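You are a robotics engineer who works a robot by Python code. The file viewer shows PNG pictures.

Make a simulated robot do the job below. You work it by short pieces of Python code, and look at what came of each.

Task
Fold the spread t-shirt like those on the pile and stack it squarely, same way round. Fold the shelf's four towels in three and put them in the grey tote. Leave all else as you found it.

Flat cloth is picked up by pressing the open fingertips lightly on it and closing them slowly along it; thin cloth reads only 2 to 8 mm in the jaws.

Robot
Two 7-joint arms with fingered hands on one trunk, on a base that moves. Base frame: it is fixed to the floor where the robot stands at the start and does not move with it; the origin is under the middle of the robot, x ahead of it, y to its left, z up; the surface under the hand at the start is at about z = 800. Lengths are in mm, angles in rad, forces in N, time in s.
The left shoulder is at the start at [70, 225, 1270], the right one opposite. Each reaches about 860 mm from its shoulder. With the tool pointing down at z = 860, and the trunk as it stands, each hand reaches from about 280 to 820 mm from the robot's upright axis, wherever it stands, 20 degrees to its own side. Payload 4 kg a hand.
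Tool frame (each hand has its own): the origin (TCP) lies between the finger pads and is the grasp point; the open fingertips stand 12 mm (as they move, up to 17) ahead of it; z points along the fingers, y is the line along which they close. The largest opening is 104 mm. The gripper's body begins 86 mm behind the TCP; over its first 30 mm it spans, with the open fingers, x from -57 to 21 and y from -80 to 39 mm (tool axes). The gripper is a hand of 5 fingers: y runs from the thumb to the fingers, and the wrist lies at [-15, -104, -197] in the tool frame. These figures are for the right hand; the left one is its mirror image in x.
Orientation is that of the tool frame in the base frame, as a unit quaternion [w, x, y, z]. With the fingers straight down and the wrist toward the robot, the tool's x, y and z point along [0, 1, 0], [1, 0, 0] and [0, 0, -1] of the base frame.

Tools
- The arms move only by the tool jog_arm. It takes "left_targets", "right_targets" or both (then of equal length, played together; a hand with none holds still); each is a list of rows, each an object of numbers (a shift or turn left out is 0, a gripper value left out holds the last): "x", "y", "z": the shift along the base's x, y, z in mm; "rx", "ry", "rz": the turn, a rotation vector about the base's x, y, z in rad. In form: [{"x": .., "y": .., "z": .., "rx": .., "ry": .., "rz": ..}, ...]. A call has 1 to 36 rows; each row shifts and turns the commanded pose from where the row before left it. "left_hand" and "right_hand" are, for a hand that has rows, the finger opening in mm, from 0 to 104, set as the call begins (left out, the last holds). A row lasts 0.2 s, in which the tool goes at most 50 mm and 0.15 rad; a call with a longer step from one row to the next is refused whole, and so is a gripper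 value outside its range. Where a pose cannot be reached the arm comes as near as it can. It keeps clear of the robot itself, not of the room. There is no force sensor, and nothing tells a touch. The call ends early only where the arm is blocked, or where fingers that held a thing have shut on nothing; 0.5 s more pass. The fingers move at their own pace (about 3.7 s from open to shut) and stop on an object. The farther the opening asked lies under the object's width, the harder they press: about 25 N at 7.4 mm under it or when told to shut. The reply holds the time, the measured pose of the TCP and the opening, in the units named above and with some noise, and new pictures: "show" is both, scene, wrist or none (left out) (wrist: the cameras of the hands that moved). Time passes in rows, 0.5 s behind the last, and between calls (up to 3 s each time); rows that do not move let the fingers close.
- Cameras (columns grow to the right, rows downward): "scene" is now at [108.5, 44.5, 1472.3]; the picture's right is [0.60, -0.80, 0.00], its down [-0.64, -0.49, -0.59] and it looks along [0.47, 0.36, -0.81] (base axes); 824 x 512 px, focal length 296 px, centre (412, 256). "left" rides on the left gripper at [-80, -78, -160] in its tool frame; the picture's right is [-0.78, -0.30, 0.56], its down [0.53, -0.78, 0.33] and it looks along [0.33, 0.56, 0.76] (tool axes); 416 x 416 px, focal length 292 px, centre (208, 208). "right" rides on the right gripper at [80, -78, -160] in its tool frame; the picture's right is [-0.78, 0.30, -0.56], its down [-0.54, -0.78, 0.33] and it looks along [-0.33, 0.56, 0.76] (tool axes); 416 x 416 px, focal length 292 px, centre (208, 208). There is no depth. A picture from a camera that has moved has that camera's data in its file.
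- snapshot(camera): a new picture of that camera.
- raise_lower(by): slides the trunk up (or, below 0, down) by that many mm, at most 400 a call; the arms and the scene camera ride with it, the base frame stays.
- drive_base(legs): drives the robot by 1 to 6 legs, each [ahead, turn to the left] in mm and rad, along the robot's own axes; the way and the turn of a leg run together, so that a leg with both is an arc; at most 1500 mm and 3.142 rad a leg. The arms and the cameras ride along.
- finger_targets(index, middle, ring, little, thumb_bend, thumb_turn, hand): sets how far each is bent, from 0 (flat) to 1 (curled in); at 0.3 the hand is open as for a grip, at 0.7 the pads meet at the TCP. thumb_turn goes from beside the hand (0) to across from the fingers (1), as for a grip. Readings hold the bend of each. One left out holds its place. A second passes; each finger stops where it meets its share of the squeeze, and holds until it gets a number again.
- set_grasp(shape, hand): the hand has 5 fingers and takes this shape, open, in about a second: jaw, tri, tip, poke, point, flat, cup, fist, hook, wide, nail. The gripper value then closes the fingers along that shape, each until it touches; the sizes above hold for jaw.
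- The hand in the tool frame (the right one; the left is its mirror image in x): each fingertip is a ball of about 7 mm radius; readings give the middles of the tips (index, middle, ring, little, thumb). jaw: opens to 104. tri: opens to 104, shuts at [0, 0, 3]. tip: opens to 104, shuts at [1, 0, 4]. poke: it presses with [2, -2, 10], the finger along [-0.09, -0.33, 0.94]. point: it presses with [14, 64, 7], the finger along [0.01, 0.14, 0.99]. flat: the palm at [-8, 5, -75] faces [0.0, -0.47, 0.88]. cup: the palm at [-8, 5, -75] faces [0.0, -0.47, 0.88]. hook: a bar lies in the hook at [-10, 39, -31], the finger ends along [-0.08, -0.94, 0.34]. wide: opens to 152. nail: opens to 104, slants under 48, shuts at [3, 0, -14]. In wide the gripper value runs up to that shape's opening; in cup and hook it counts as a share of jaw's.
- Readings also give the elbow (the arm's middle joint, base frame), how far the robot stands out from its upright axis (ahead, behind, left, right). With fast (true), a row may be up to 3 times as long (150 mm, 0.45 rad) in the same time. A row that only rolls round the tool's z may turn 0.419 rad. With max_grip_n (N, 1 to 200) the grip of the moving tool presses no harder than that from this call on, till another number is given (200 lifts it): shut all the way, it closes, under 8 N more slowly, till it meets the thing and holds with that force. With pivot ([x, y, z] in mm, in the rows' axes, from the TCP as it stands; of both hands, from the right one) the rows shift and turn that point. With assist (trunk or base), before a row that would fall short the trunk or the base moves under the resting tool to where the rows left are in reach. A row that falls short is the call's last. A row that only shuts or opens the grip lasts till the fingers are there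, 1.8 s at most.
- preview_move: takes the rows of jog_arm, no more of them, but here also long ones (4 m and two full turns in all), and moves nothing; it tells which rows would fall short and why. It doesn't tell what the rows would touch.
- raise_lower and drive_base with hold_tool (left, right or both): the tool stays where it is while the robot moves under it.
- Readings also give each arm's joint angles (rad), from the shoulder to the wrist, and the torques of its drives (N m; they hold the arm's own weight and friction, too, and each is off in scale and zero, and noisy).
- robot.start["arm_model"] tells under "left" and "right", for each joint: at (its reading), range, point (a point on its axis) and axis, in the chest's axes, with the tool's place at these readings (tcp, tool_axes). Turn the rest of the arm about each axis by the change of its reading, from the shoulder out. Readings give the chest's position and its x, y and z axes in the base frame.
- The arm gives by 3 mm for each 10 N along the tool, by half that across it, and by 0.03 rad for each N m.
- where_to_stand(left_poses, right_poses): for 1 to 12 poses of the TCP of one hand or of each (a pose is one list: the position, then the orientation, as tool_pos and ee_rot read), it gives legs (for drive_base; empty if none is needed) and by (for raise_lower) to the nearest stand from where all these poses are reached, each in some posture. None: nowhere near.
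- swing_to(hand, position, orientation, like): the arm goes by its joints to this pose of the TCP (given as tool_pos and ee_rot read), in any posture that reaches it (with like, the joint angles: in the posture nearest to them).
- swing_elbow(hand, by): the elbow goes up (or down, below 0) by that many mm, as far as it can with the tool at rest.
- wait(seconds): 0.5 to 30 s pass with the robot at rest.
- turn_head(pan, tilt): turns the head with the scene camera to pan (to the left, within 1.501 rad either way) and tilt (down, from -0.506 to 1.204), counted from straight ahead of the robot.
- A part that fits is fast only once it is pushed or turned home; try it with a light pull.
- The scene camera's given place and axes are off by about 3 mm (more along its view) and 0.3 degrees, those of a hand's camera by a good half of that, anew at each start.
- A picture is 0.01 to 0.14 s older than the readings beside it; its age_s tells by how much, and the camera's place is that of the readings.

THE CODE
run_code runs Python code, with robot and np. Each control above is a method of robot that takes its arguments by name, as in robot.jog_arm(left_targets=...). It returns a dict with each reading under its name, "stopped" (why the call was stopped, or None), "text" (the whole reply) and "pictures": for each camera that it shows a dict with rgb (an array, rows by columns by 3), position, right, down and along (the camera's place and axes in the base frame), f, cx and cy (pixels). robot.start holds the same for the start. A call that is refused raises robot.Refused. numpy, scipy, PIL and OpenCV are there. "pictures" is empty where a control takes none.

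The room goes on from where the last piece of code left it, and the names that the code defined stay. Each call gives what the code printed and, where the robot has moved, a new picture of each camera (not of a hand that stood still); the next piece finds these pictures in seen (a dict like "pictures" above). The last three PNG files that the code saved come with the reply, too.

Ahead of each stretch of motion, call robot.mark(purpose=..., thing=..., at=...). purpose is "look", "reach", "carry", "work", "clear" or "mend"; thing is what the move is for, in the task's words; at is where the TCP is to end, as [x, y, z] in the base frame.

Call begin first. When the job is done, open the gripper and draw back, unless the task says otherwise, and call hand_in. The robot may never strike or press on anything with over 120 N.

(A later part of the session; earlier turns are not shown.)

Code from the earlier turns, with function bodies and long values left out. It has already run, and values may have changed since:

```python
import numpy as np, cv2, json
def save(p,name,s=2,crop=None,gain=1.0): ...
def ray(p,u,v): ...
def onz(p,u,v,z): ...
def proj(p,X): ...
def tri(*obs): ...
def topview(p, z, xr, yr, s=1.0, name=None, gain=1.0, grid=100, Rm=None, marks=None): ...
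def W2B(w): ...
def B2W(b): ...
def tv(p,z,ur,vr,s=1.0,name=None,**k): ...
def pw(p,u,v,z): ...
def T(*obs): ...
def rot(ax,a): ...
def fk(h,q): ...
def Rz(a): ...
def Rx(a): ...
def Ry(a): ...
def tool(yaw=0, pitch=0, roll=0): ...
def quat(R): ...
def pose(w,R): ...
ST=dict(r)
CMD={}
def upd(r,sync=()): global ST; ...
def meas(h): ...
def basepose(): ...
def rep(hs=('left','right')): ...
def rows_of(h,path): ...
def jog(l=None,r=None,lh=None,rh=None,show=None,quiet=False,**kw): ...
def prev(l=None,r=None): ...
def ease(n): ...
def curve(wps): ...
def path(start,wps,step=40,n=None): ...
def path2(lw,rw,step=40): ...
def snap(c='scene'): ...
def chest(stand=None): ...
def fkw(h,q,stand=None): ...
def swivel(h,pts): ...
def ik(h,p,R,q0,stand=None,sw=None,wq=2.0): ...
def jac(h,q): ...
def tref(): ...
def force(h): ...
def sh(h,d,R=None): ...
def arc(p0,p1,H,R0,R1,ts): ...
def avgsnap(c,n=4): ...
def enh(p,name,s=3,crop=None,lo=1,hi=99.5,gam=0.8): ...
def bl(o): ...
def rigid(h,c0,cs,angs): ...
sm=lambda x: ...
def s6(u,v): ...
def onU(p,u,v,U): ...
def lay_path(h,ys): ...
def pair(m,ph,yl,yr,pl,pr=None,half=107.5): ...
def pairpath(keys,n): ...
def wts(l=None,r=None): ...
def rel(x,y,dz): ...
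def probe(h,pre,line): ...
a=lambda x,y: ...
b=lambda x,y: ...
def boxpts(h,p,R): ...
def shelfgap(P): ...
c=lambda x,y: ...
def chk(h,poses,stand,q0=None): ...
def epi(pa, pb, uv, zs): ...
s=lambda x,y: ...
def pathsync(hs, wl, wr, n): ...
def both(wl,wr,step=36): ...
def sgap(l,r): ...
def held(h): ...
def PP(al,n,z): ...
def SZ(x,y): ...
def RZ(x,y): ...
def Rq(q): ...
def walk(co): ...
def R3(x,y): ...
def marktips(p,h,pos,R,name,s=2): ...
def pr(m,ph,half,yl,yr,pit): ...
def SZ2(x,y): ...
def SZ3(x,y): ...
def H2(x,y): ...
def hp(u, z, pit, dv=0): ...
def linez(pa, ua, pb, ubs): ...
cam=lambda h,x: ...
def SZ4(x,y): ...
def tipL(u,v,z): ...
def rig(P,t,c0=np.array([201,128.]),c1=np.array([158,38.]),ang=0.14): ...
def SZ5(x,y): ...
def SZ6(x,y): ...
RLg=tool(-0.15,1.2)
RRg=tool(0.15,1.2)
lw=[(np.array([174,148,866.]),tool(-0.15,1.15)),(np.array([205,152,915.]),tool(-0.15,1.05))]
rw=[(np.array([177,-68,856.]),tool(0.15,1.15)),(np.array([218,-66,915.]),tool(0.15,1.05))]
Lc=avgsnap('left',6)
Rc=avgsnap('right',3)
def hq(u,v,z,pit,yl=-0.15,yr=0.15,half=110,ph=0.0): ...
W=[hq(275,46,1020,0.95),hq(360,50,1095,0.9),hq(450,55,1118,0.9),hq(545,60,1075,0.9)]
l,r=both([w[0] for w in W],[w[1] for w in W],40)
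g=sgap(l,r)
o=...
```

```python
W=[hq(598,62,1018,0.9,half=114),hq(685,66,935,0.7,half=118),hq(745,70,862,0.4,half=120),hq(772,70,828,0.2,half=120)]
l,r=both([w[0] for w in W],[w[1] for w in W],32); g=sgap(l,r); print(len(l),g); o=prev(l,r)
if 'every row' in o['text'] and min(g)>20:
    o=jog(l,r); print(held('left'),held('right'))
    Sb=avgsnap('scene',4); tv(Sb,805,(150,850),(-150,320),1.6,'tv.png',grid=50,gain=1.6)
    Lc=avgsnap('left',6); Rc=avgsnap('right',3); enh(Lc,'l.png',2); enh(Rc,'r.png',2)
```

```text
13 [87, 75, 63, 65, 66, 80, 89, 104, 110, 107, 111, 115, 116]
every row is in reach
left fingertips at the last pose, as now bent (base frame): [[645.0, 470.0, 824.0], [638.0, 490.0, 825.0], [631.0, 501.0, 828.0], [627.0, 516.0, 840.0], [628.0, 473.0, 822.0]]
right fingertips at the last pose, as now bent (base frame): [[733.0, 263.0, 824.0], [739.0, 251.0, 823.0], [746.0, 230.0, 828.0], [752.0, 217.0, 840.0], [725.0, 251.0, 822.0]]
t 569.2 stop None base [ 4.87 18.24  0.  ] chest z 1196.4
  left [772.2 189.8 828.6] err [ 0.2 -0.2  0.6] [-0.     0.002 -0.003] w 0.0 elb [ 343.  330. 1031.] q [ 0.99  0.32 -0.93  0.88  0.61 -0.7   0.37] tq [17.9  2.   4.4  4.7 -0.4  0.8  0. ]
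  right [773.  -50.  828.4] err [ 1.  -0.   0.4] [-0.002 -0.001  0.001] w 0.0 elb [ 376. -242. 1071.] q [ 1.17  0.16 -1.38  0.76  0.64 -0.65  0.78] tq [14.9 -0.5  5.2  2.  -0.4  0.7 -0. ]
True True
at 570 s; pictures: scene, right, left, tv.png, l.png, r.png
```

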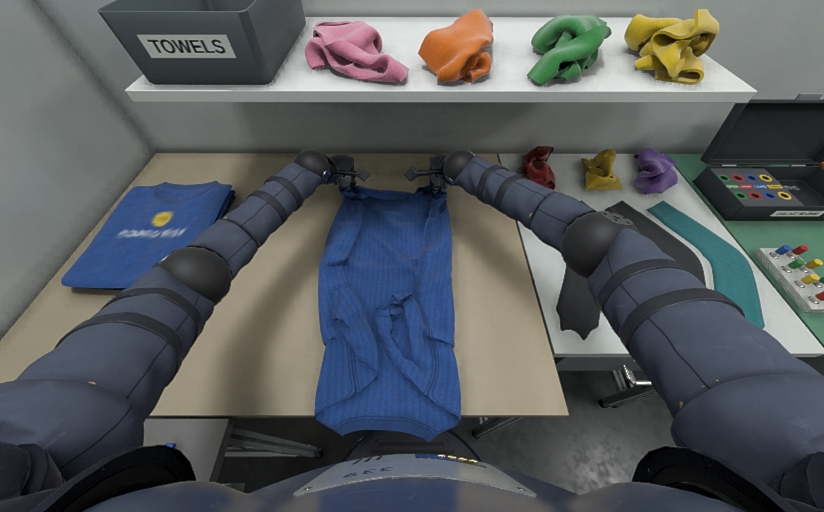

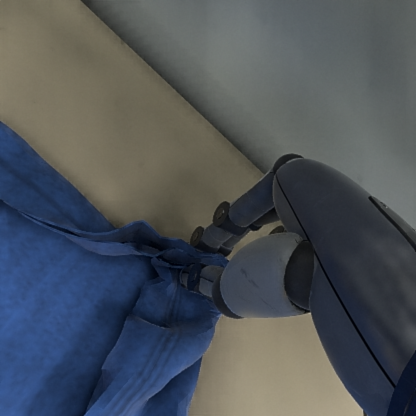

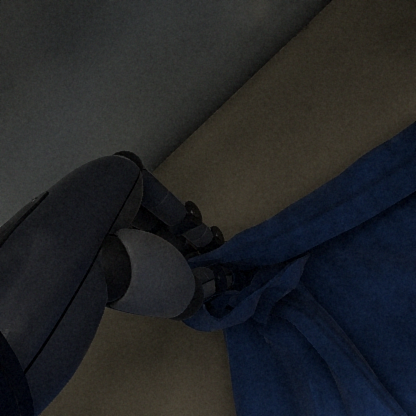

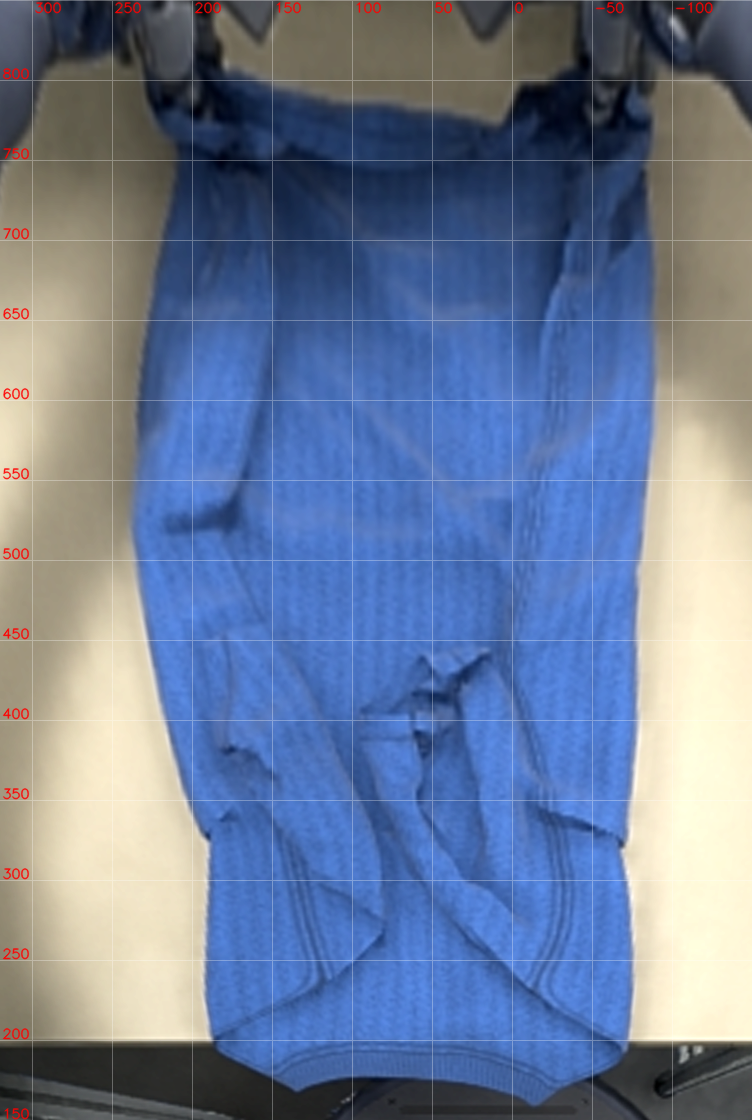

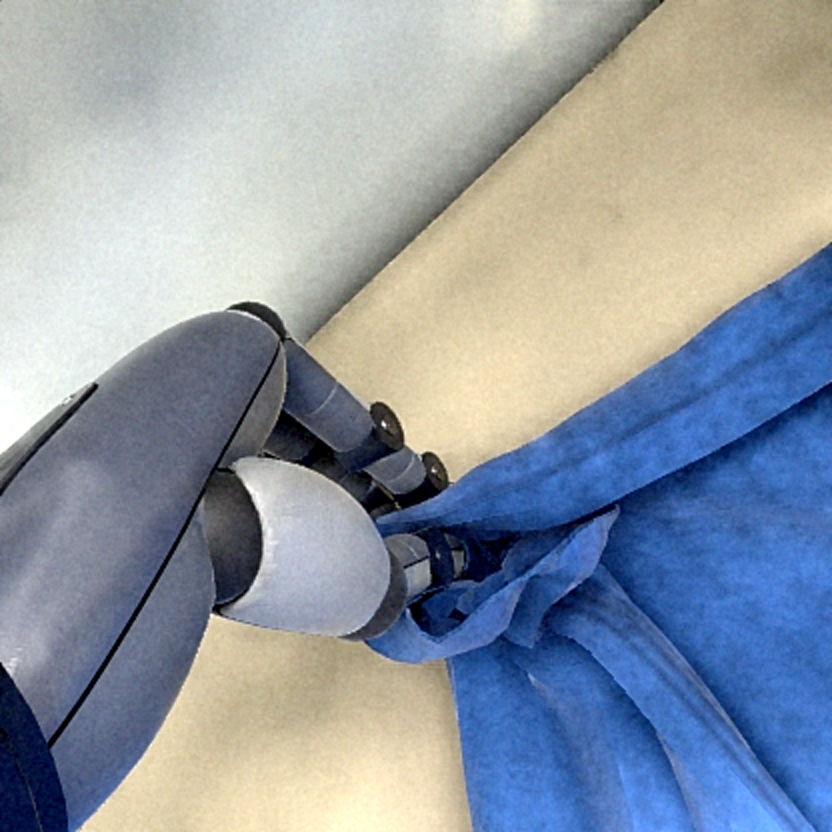

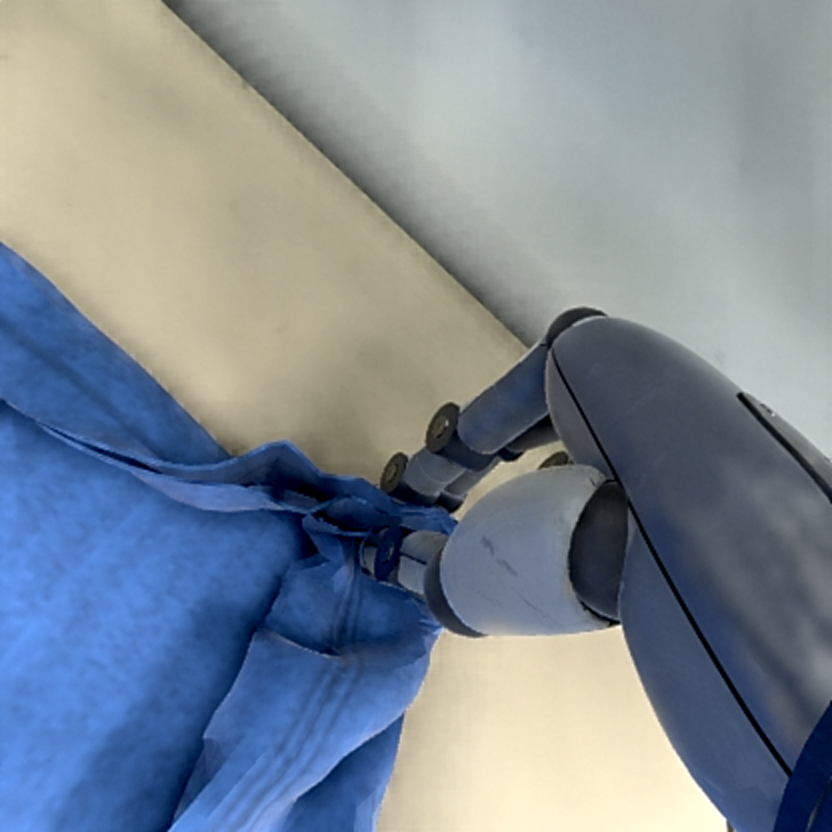

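```python
robot.mark(purpose='mend',thing='t-shirt left flap',at=list(W2B([575,160,820])))
p0=CMD['left']
l=[p0]*3+path(p0,[(np.array([776,190,850.]),tool(-0.15,0.15)),(np.array([740,190,885.]),tool(-0.45,0.1)),(np.array([610,175,875.]),tool(-1.25,0.0))],36)
o=prev(l,None); g=[round(shelfgap(boxpts('left',*x))) for x in l]; print(g)
if 'every row' in o['text'] and min(g)>20:
    o=jog(l,None,lh=36)
    Sb=avgsnap('scene',4); tv(Sb,805,(150,850),(-150,320),1.6,'tv.png',grid=50,gain=1.6)
    Lc=avgsnap('left',6); enh(Lc,'l.png',2.5)
```

```text
every row is in reach
left fingertips at the last pose, as now bent (base frame): [[492.0, 390.0, 870.0], [507.0, 405.0, 870.0], [514.0, 416.0, 875.0], [527.0, 425.0, 887.0], [488.0, 406.0, 871.0]]
[116, 116, 116, 98, 75, 56, 50, 48, 47, 47, 48, 49, 52, 53]
t 573.5 stop None base [ 4.87 18.24  0.  ] chest z 1196.0
  left [609.9 175.5 874.4] err [-0.1  0.5 -0.6] [-0.    -0.002  0.001] w 36.0 elb [ 311.  410. 1044.] q [ 0.96  0.59 -0.9   1.29  1.46 -1.23 -0.81] tq [15.6  3.   6.   3.7  0.6  0.6  0.1]
at 573 s; pictures: scene, left, tv.png, l.png
```

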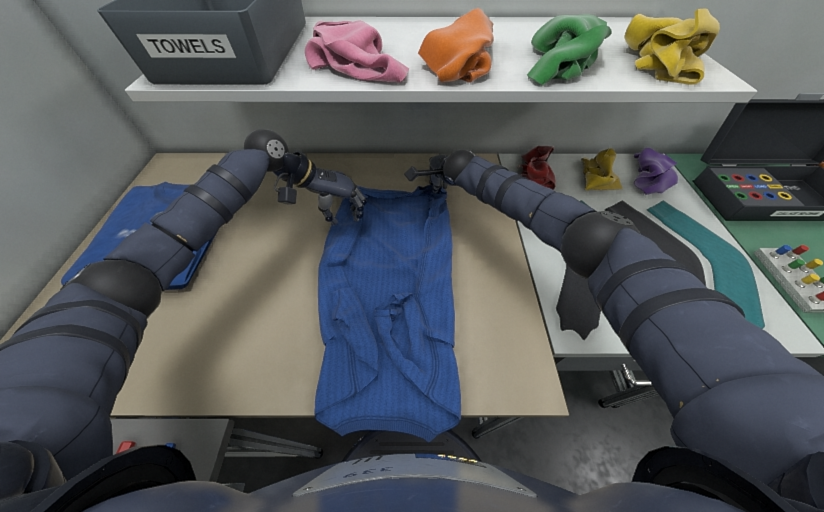

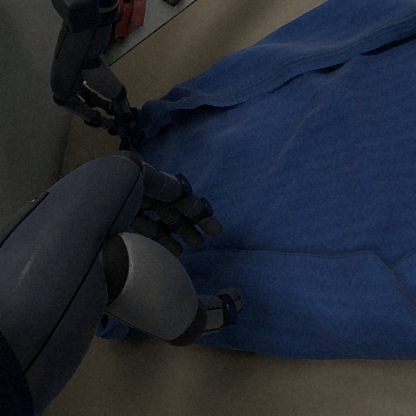

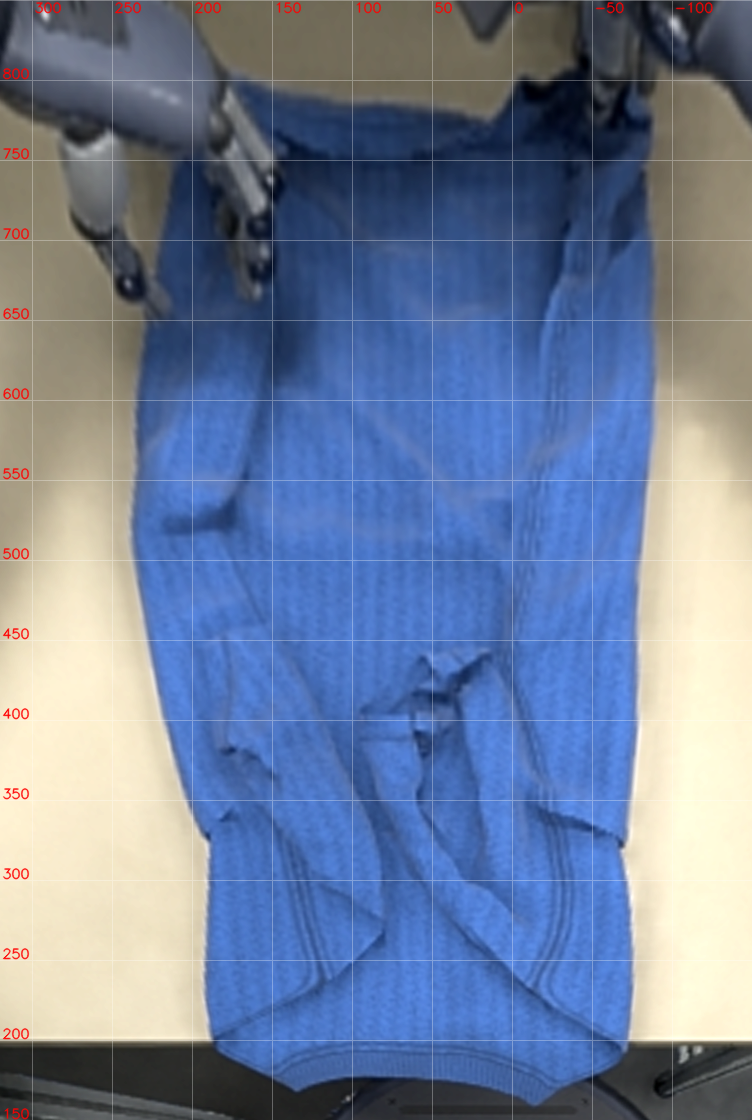

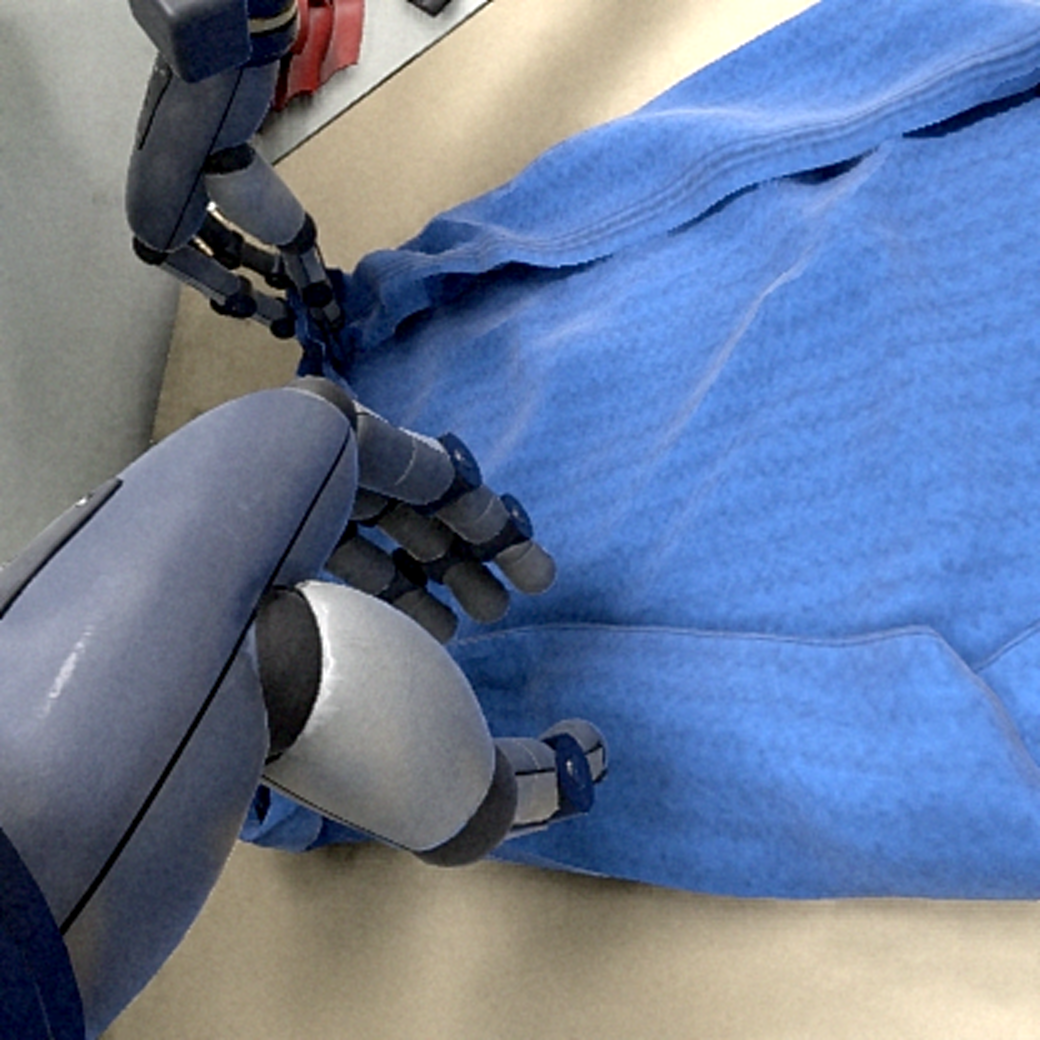

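```python
enh(Sb,'z.png',10,crop=(305,215,385,310))
q=proj(Sb,W2B([533,172,805])); print(q)
for z in (805,815,825,835): print(z,pw(Lc,*RZ(930,630),z).round(),pw(Sb,*q,z).round(),'| edge',pw(Lc,*RZ(720,632),z).round(),pw(Sb,*proj(Sb,W2B([600,156,805])),z).round(),'| valley',pw(Lc,*RZ(975,668),z).round())
```

```text
[347.19927319 261.02633316]
805 [522. 170. 805.] [533. 172. 805.] | edge [581. 159. 805.] [600. 156. 805.] | valley [514. 182. 805.]
815 [521. 172. 815.] [526. 169. 815.] | edge [578. 162. 815.] [592. 154. 815.] | valley [514. 184. 815.]
825 [521. 175. 825.] [519. 167. 825.] | edge [575. 165. 825.] [584. 151. 825.] | valley [514. 186. 825.]
835 [520. 177. 835.] [512. 164. 835.] | edge [572. 168. 835.] [576. 149. 835.] | valley [513. 188. 835.]
at 573 s; pictures: z.png
```

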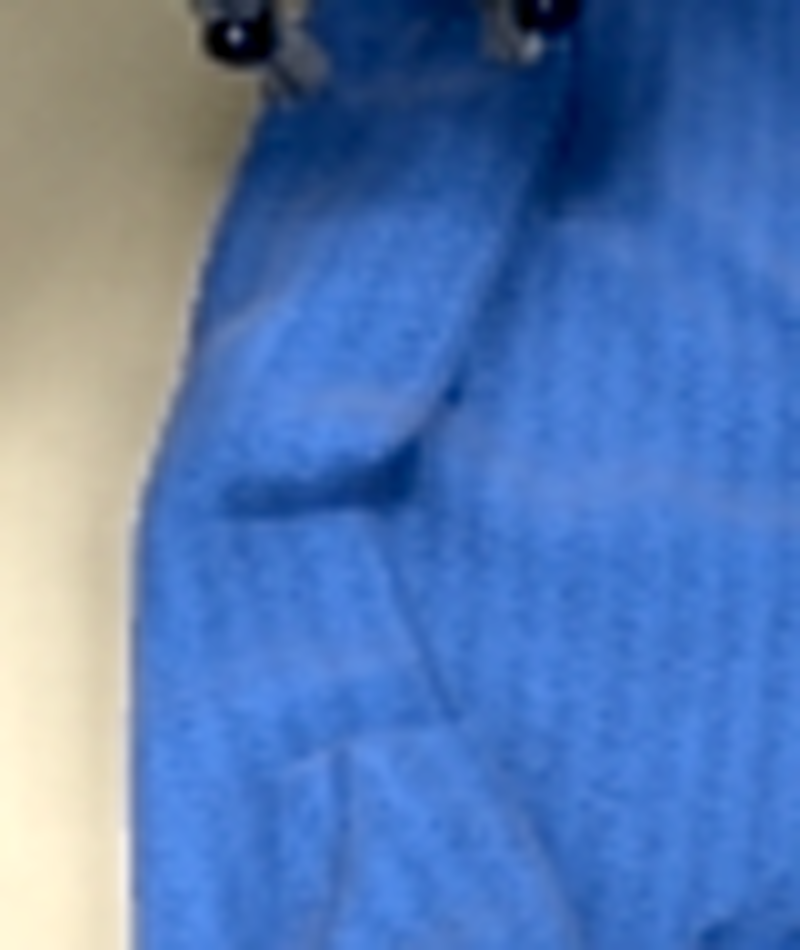

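```python
RLf=tool(-1.5,0.0)
l=path('left',[(np.array([548,168,852.]),RLf),(np.array([540,167,816.5]),RLf)],24); o=prev(l,None)
if 'every row' in o['text']:
    o=jog(l,None)
    o=jog([l[-1]]*2,None,lh=0,quiet=True)
    print(held('left'),ST['left_fingertips'])
    o=jog(path('left',[(np.array([540,160,834.]),RLf)],10),None)
    print(held('left'),ST['left_fingertips'])
    Lc=avgsnap('left',6); enh(Lc,'l.png',2.5)
```

```text
every row is in reach
left fingertips at the last pose, as now bent (base frame): [[439.0, 339.0, 812.0], [454.0, 347.0, 812.0], [468.0, 354.0, 816.0], [482.0, 359.0, 828.0], [421.0, 387.0, 813.0]]
t 575.0 stop None base [ 4.87 18.24  0.  ] chest z 1195.9
  left [540.5 167.1 816.2] err [ 0.5  0.1 -0.3] [ 0.002 -0.002  0.003] w 36.2 elb [ 278.  428. 1019.] q [ 0.82  0.65 -0.94  1.43  1.52 -1.21 -1.02] tq [13.4  4.   5.6  4.   0.5  0.3  0. ]
True [[-7.4, 3.8, 4.2], [11.5, 1.9, 3.8], [28.5, 0.3, -0.3], [43.9, 1.6, -12.3], [-1.2, -10.7, 2.3]]
t 578.3 stop None base [ 4.87 18.24  0.  ] chest z 1195.9
  left [539.5 160.7 833.6] err [-0.5  0.7 -0.4] [ 0.002 -0.002  0.003] w 0.0 elb [ 281.  428. 1023.] q [ 0.84  0.65 -0.93  1.46  1.52 -1.24 -0.97] tq [14.5  3.6  6.   3.8  0.7  0.4 -0. ]
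True [[-6.2, 3.9, 4.8], [10.9, 0.5, 3.2], [28.5, 0.3, -0.3], [43.9, 1.6, -12.3], [-0.1, -9.3, 3.1]]
at 579 s; pictures: scene, left, l.png
```

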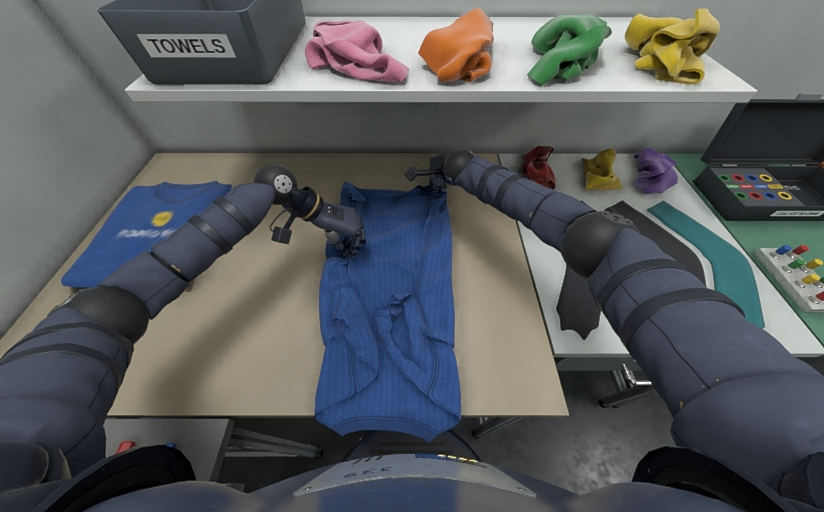

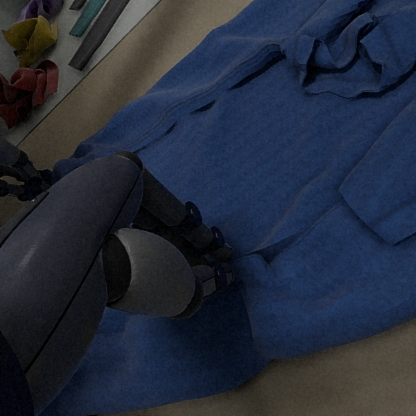

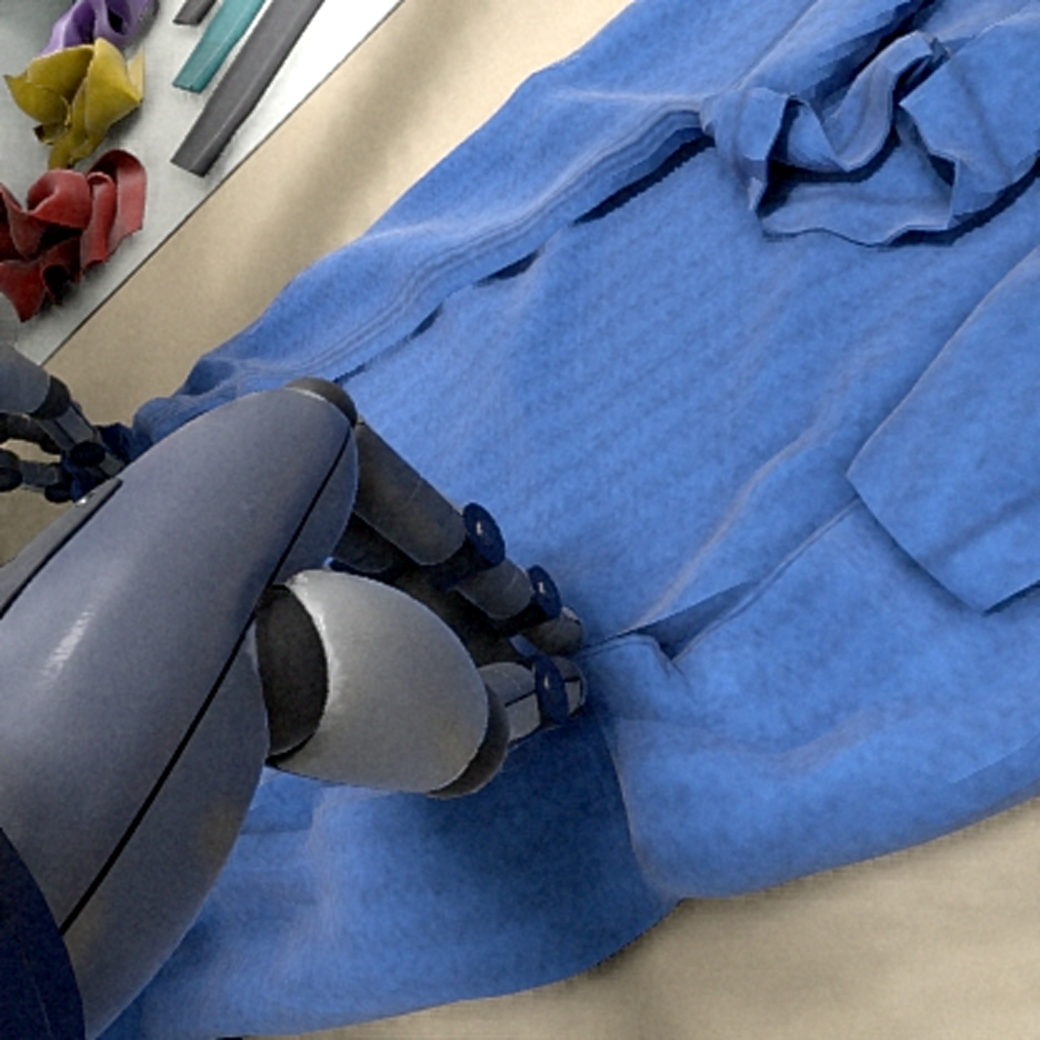

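```python
Lc=avgsnap('left',10); enh(Lc,'l.png',8,crop=(200,170,360,310)); Sb=avgsnap('scene',4); enh(Sb,'z.png',10,crop=(310,205,410,310))
```

```text
at 579 s; pictures: l.png, z.png
```

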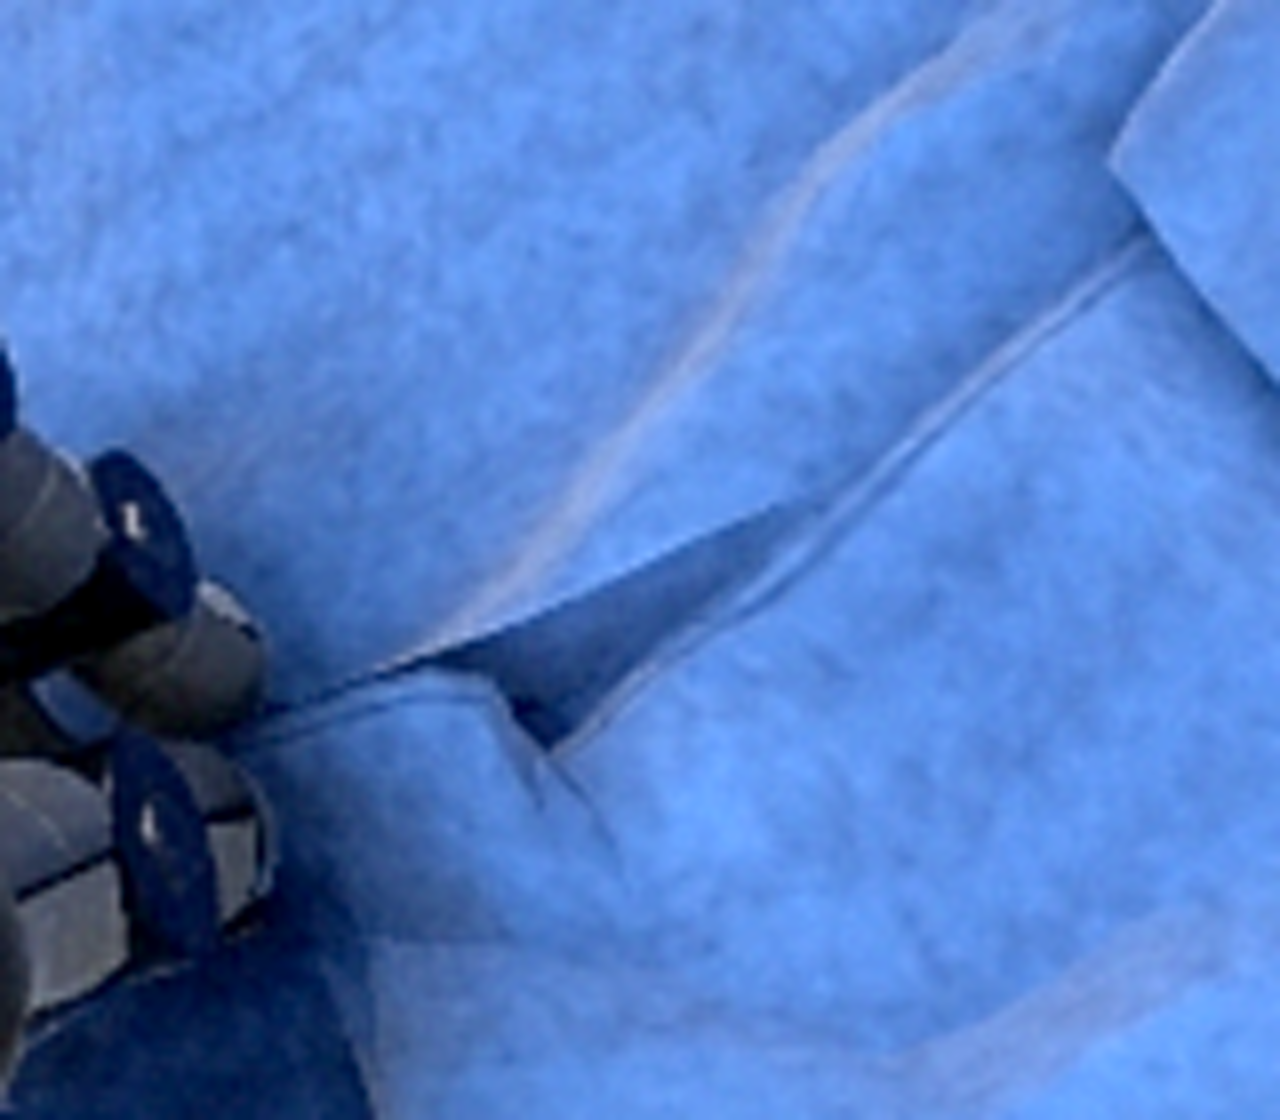

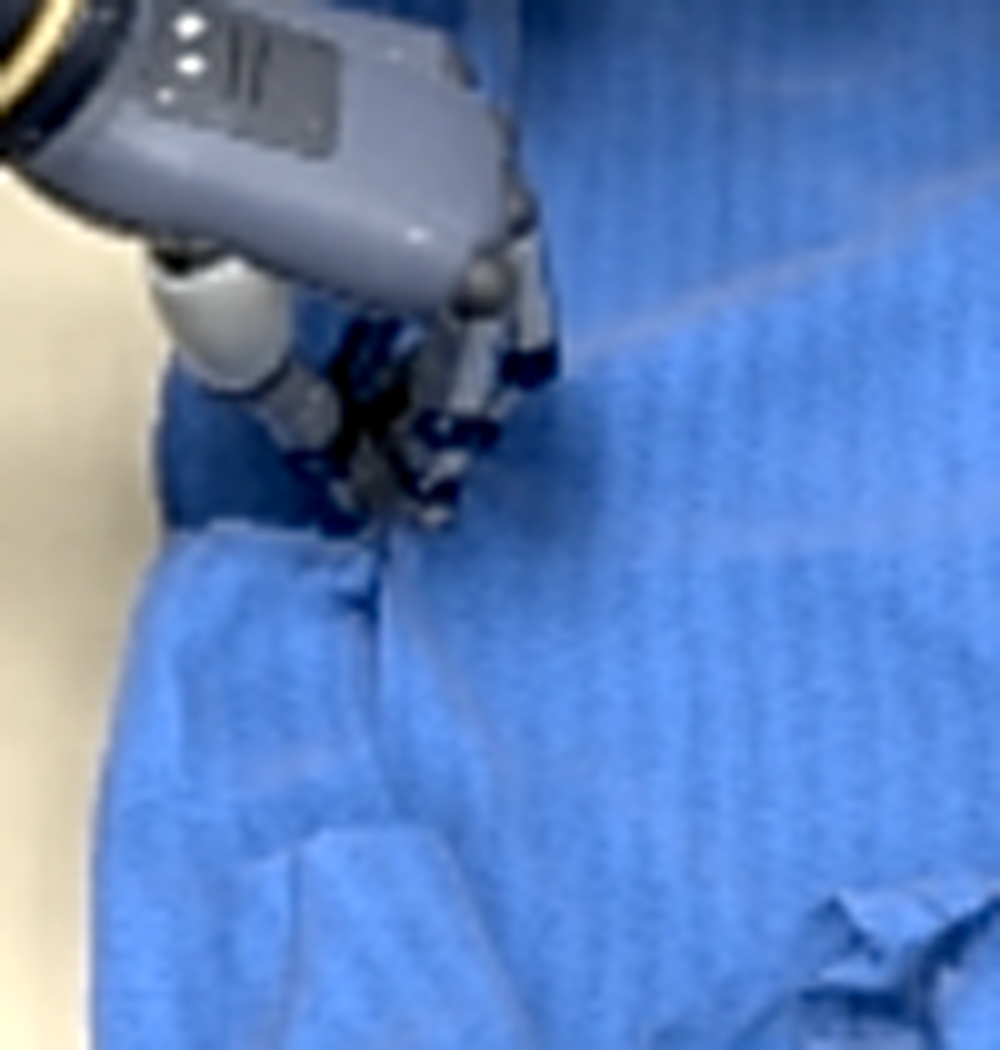

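```python
o=jog(path('left',[(np.array([540,164,818.]),RLf)],10),None,quiet=True)
RLh=tool(-1.5,0.16)
l=[CMD['left']]*5+path('left',[(np.array([540,162,820.]),RLh)],n=2)
o=jog(l,None,lh=38)
Lc=avgsnap('left',8); enh(Lc,'l.png',6,crop=(180,160,380,360))
```

```text
t 582.0 stop None base [ 4.87 18.24  0.  ] chest z 1195.9
  left [539.9 163.2 820.4] err [-0.1  1.2  0.4] [0.004 0.001 0.004] w 38.7 elb [ 264.  431. 1007.] q [ 0.75  0.66 -0.85  1.4   1.66 -1.18 -1.14] tq [13.4  3.2  4.9  4.1  0.7  0.3 -0. ]
at 582 s; pictures: scene, left, l.png
```

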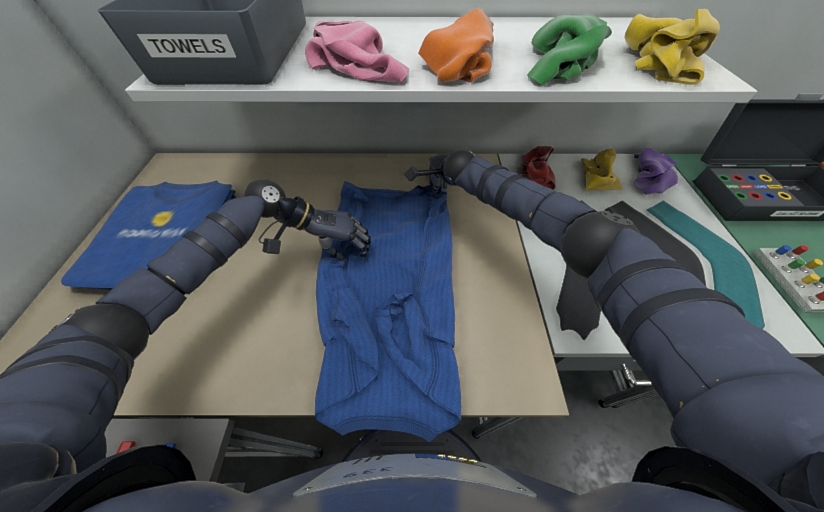

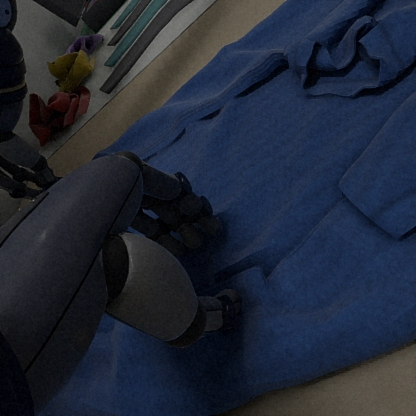

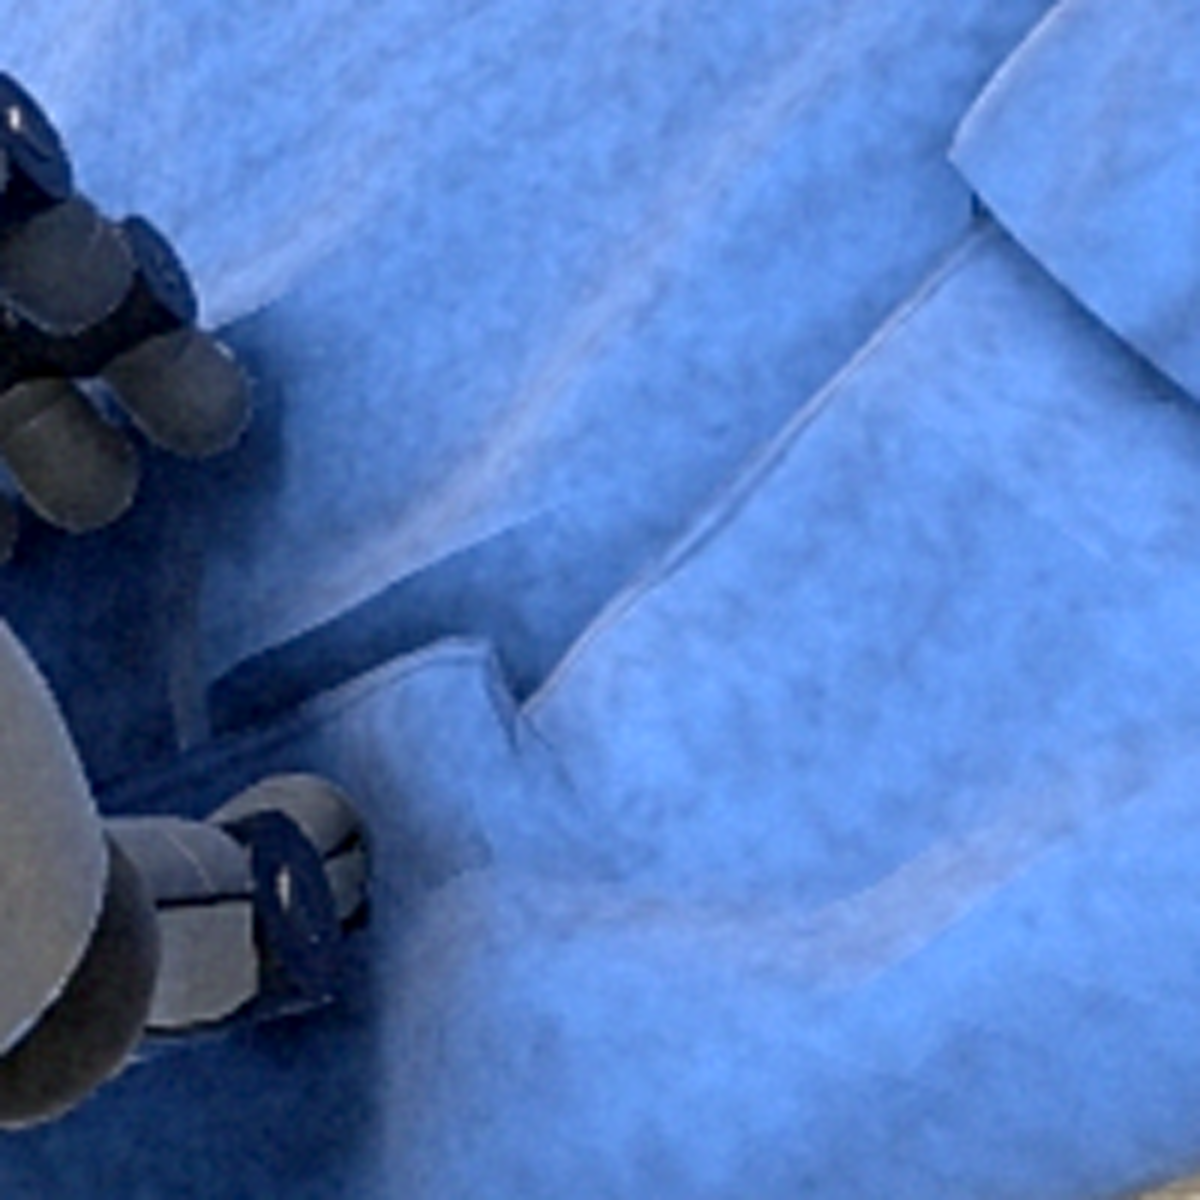

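```python
RLc=tool(-0.35,0.0)
print([pw(Lc,180+x/6,160+y/6,812).round() for x,y in [(480,645),(520,712),(700,540),(600,820),(250,740)]])
l=path('left',[(np.array([536,172,842.]),tool(-1.3,0.1)),(np.array([524,192,842.]),RLc),(np.array([522,194,817.5]),RLc)],34); o=prev(l,None); print(len(l))
if 'every row' in o['text']:
    o=jog(l,None,lh=28)
    Lc=avgsnap('left',8); enh(Lc,'l.png',6,crop=(180,160,380,360))
```

```text
[array([512., 177., 812.]), array([510., 185., 812.]), array([488., 176., 812.]), array([506., 198., 812.]), array([541., 175., 812.])]
every row is in reach
left fingertips at the last pose, as now bent (base frame): [[432.0, 377.0, 813.0], [431.0, 394.0, 813.0], [430.0, 410.0, 817.0], [433.0, 426.0, 829.0], [379.0, 382.0, 814.0]]
13
t 585.0 stop None base [ 4.87 18.24  0.  ] chest z 1196.4
  left [522.8 194.  817.9] err [0.8 0.  0.4] [ 0.001 -0.002  0.002] w 29.1 elb [209. 461. 993.] q [ 0.54  0.78 -0.83  1.92  0.59 -1.11  0.54] tq [10.1  5.4  5.5  4.8 -0.3  0.7 -0. ]
at 585 s; pictures: scene, left, l.png
```

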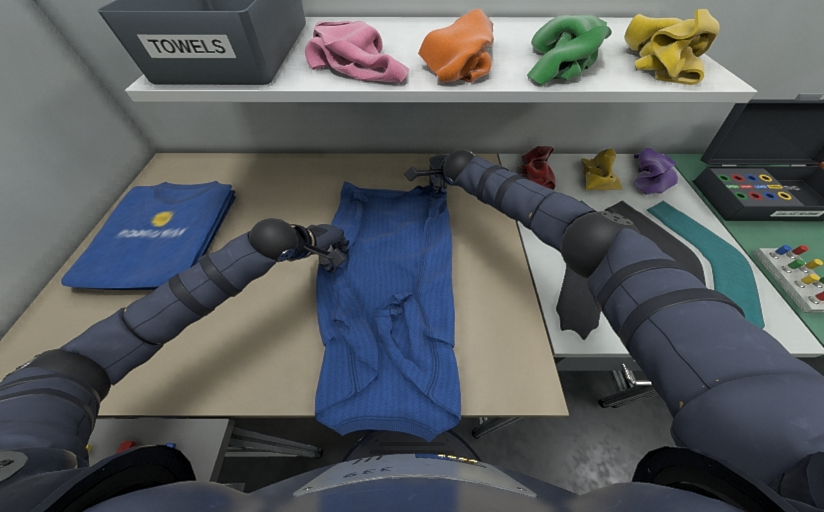

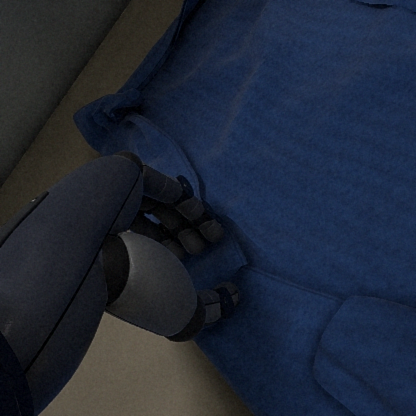

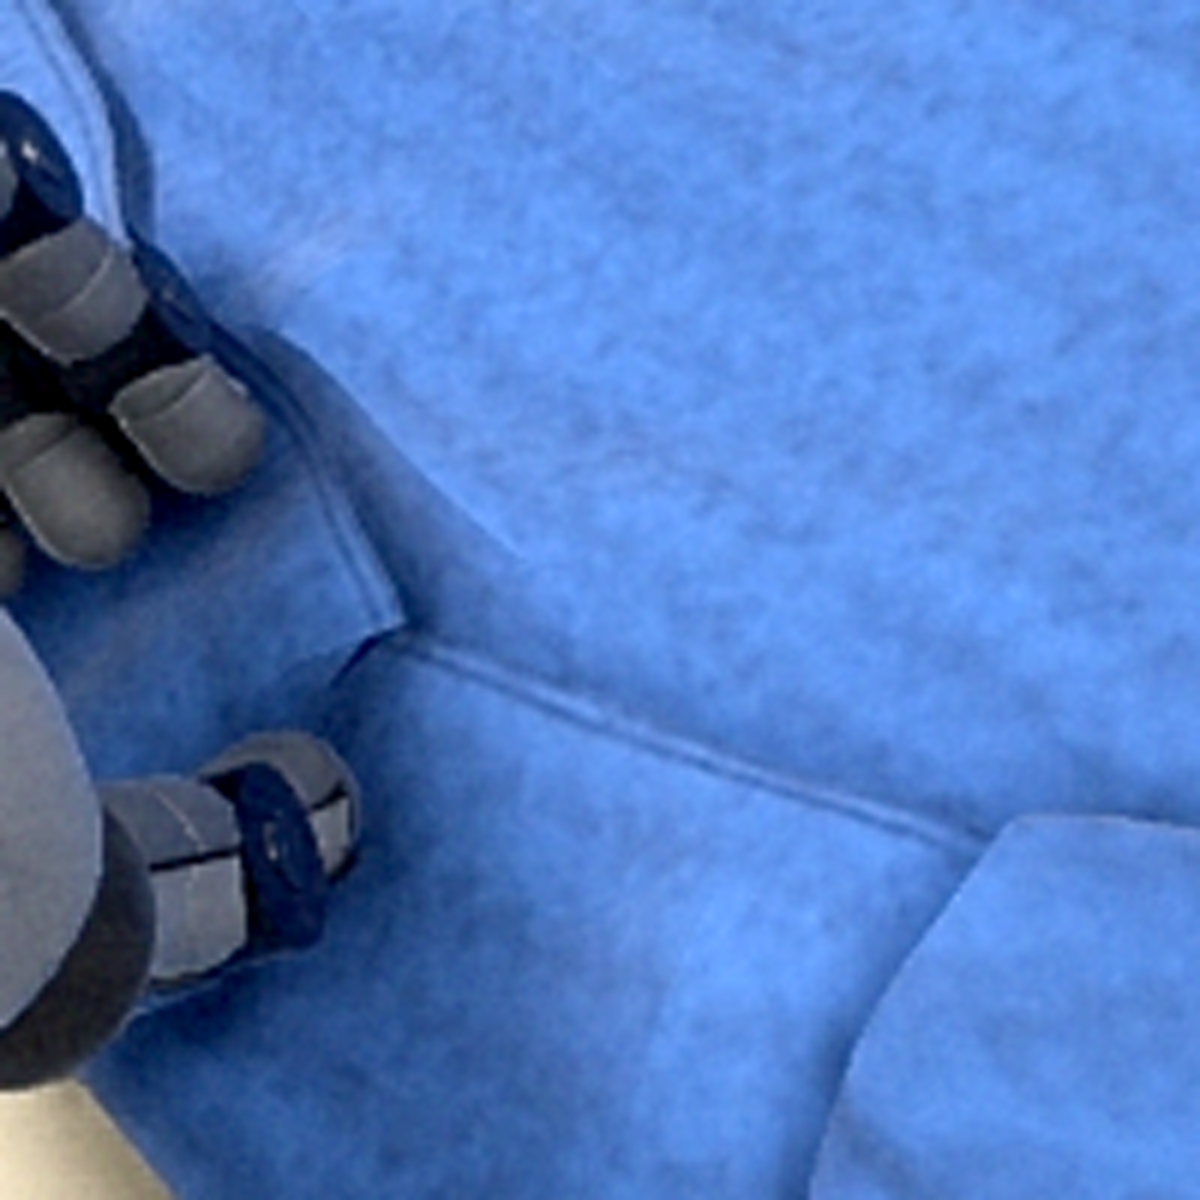

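```python
o=jog([CMD['left']]*2,None,lh=0,quiet=True)
print(held('left'),ST['left_fingertips'])
if held('left'):
    o=jog(path('left',[(np.array([522,190,832.]),RLc),(np.array([522,170,838.]),RLc)],11),None)
    print(held('left'))
Lc=avgsnap('left',8); enh(Lc,'l.png',2.5); Sb=avgsnap('scene',4); enh(Sb,'z.png',7,crop=(300,175,470,330))
```

```text
True [[-7.2, 5.8, 5.4], [9.7, 5.8, 5.4], [26.5, 0.5, -0.1], [43.2, 2.0, -11.7], [0.1, -8.0, 4.2]]
t 588.8 stop None base [ 4.87 18.24  0.  ] chest z 1196.3
  left [522.5 170.4 838.1] err [0.5 0.4 0.1] [ 0.001 -0.002  0.002] w 0.0 elb [224. 448. 990.] q [ 0.58  0.73 -0.84  1.95  0.58 -1.2   0.57] tq [11.4  4.3  5.6  4.1 -0.5  0.5  0. ]
True
at 589 s; pictures: scene, left, l.png, z.png
```

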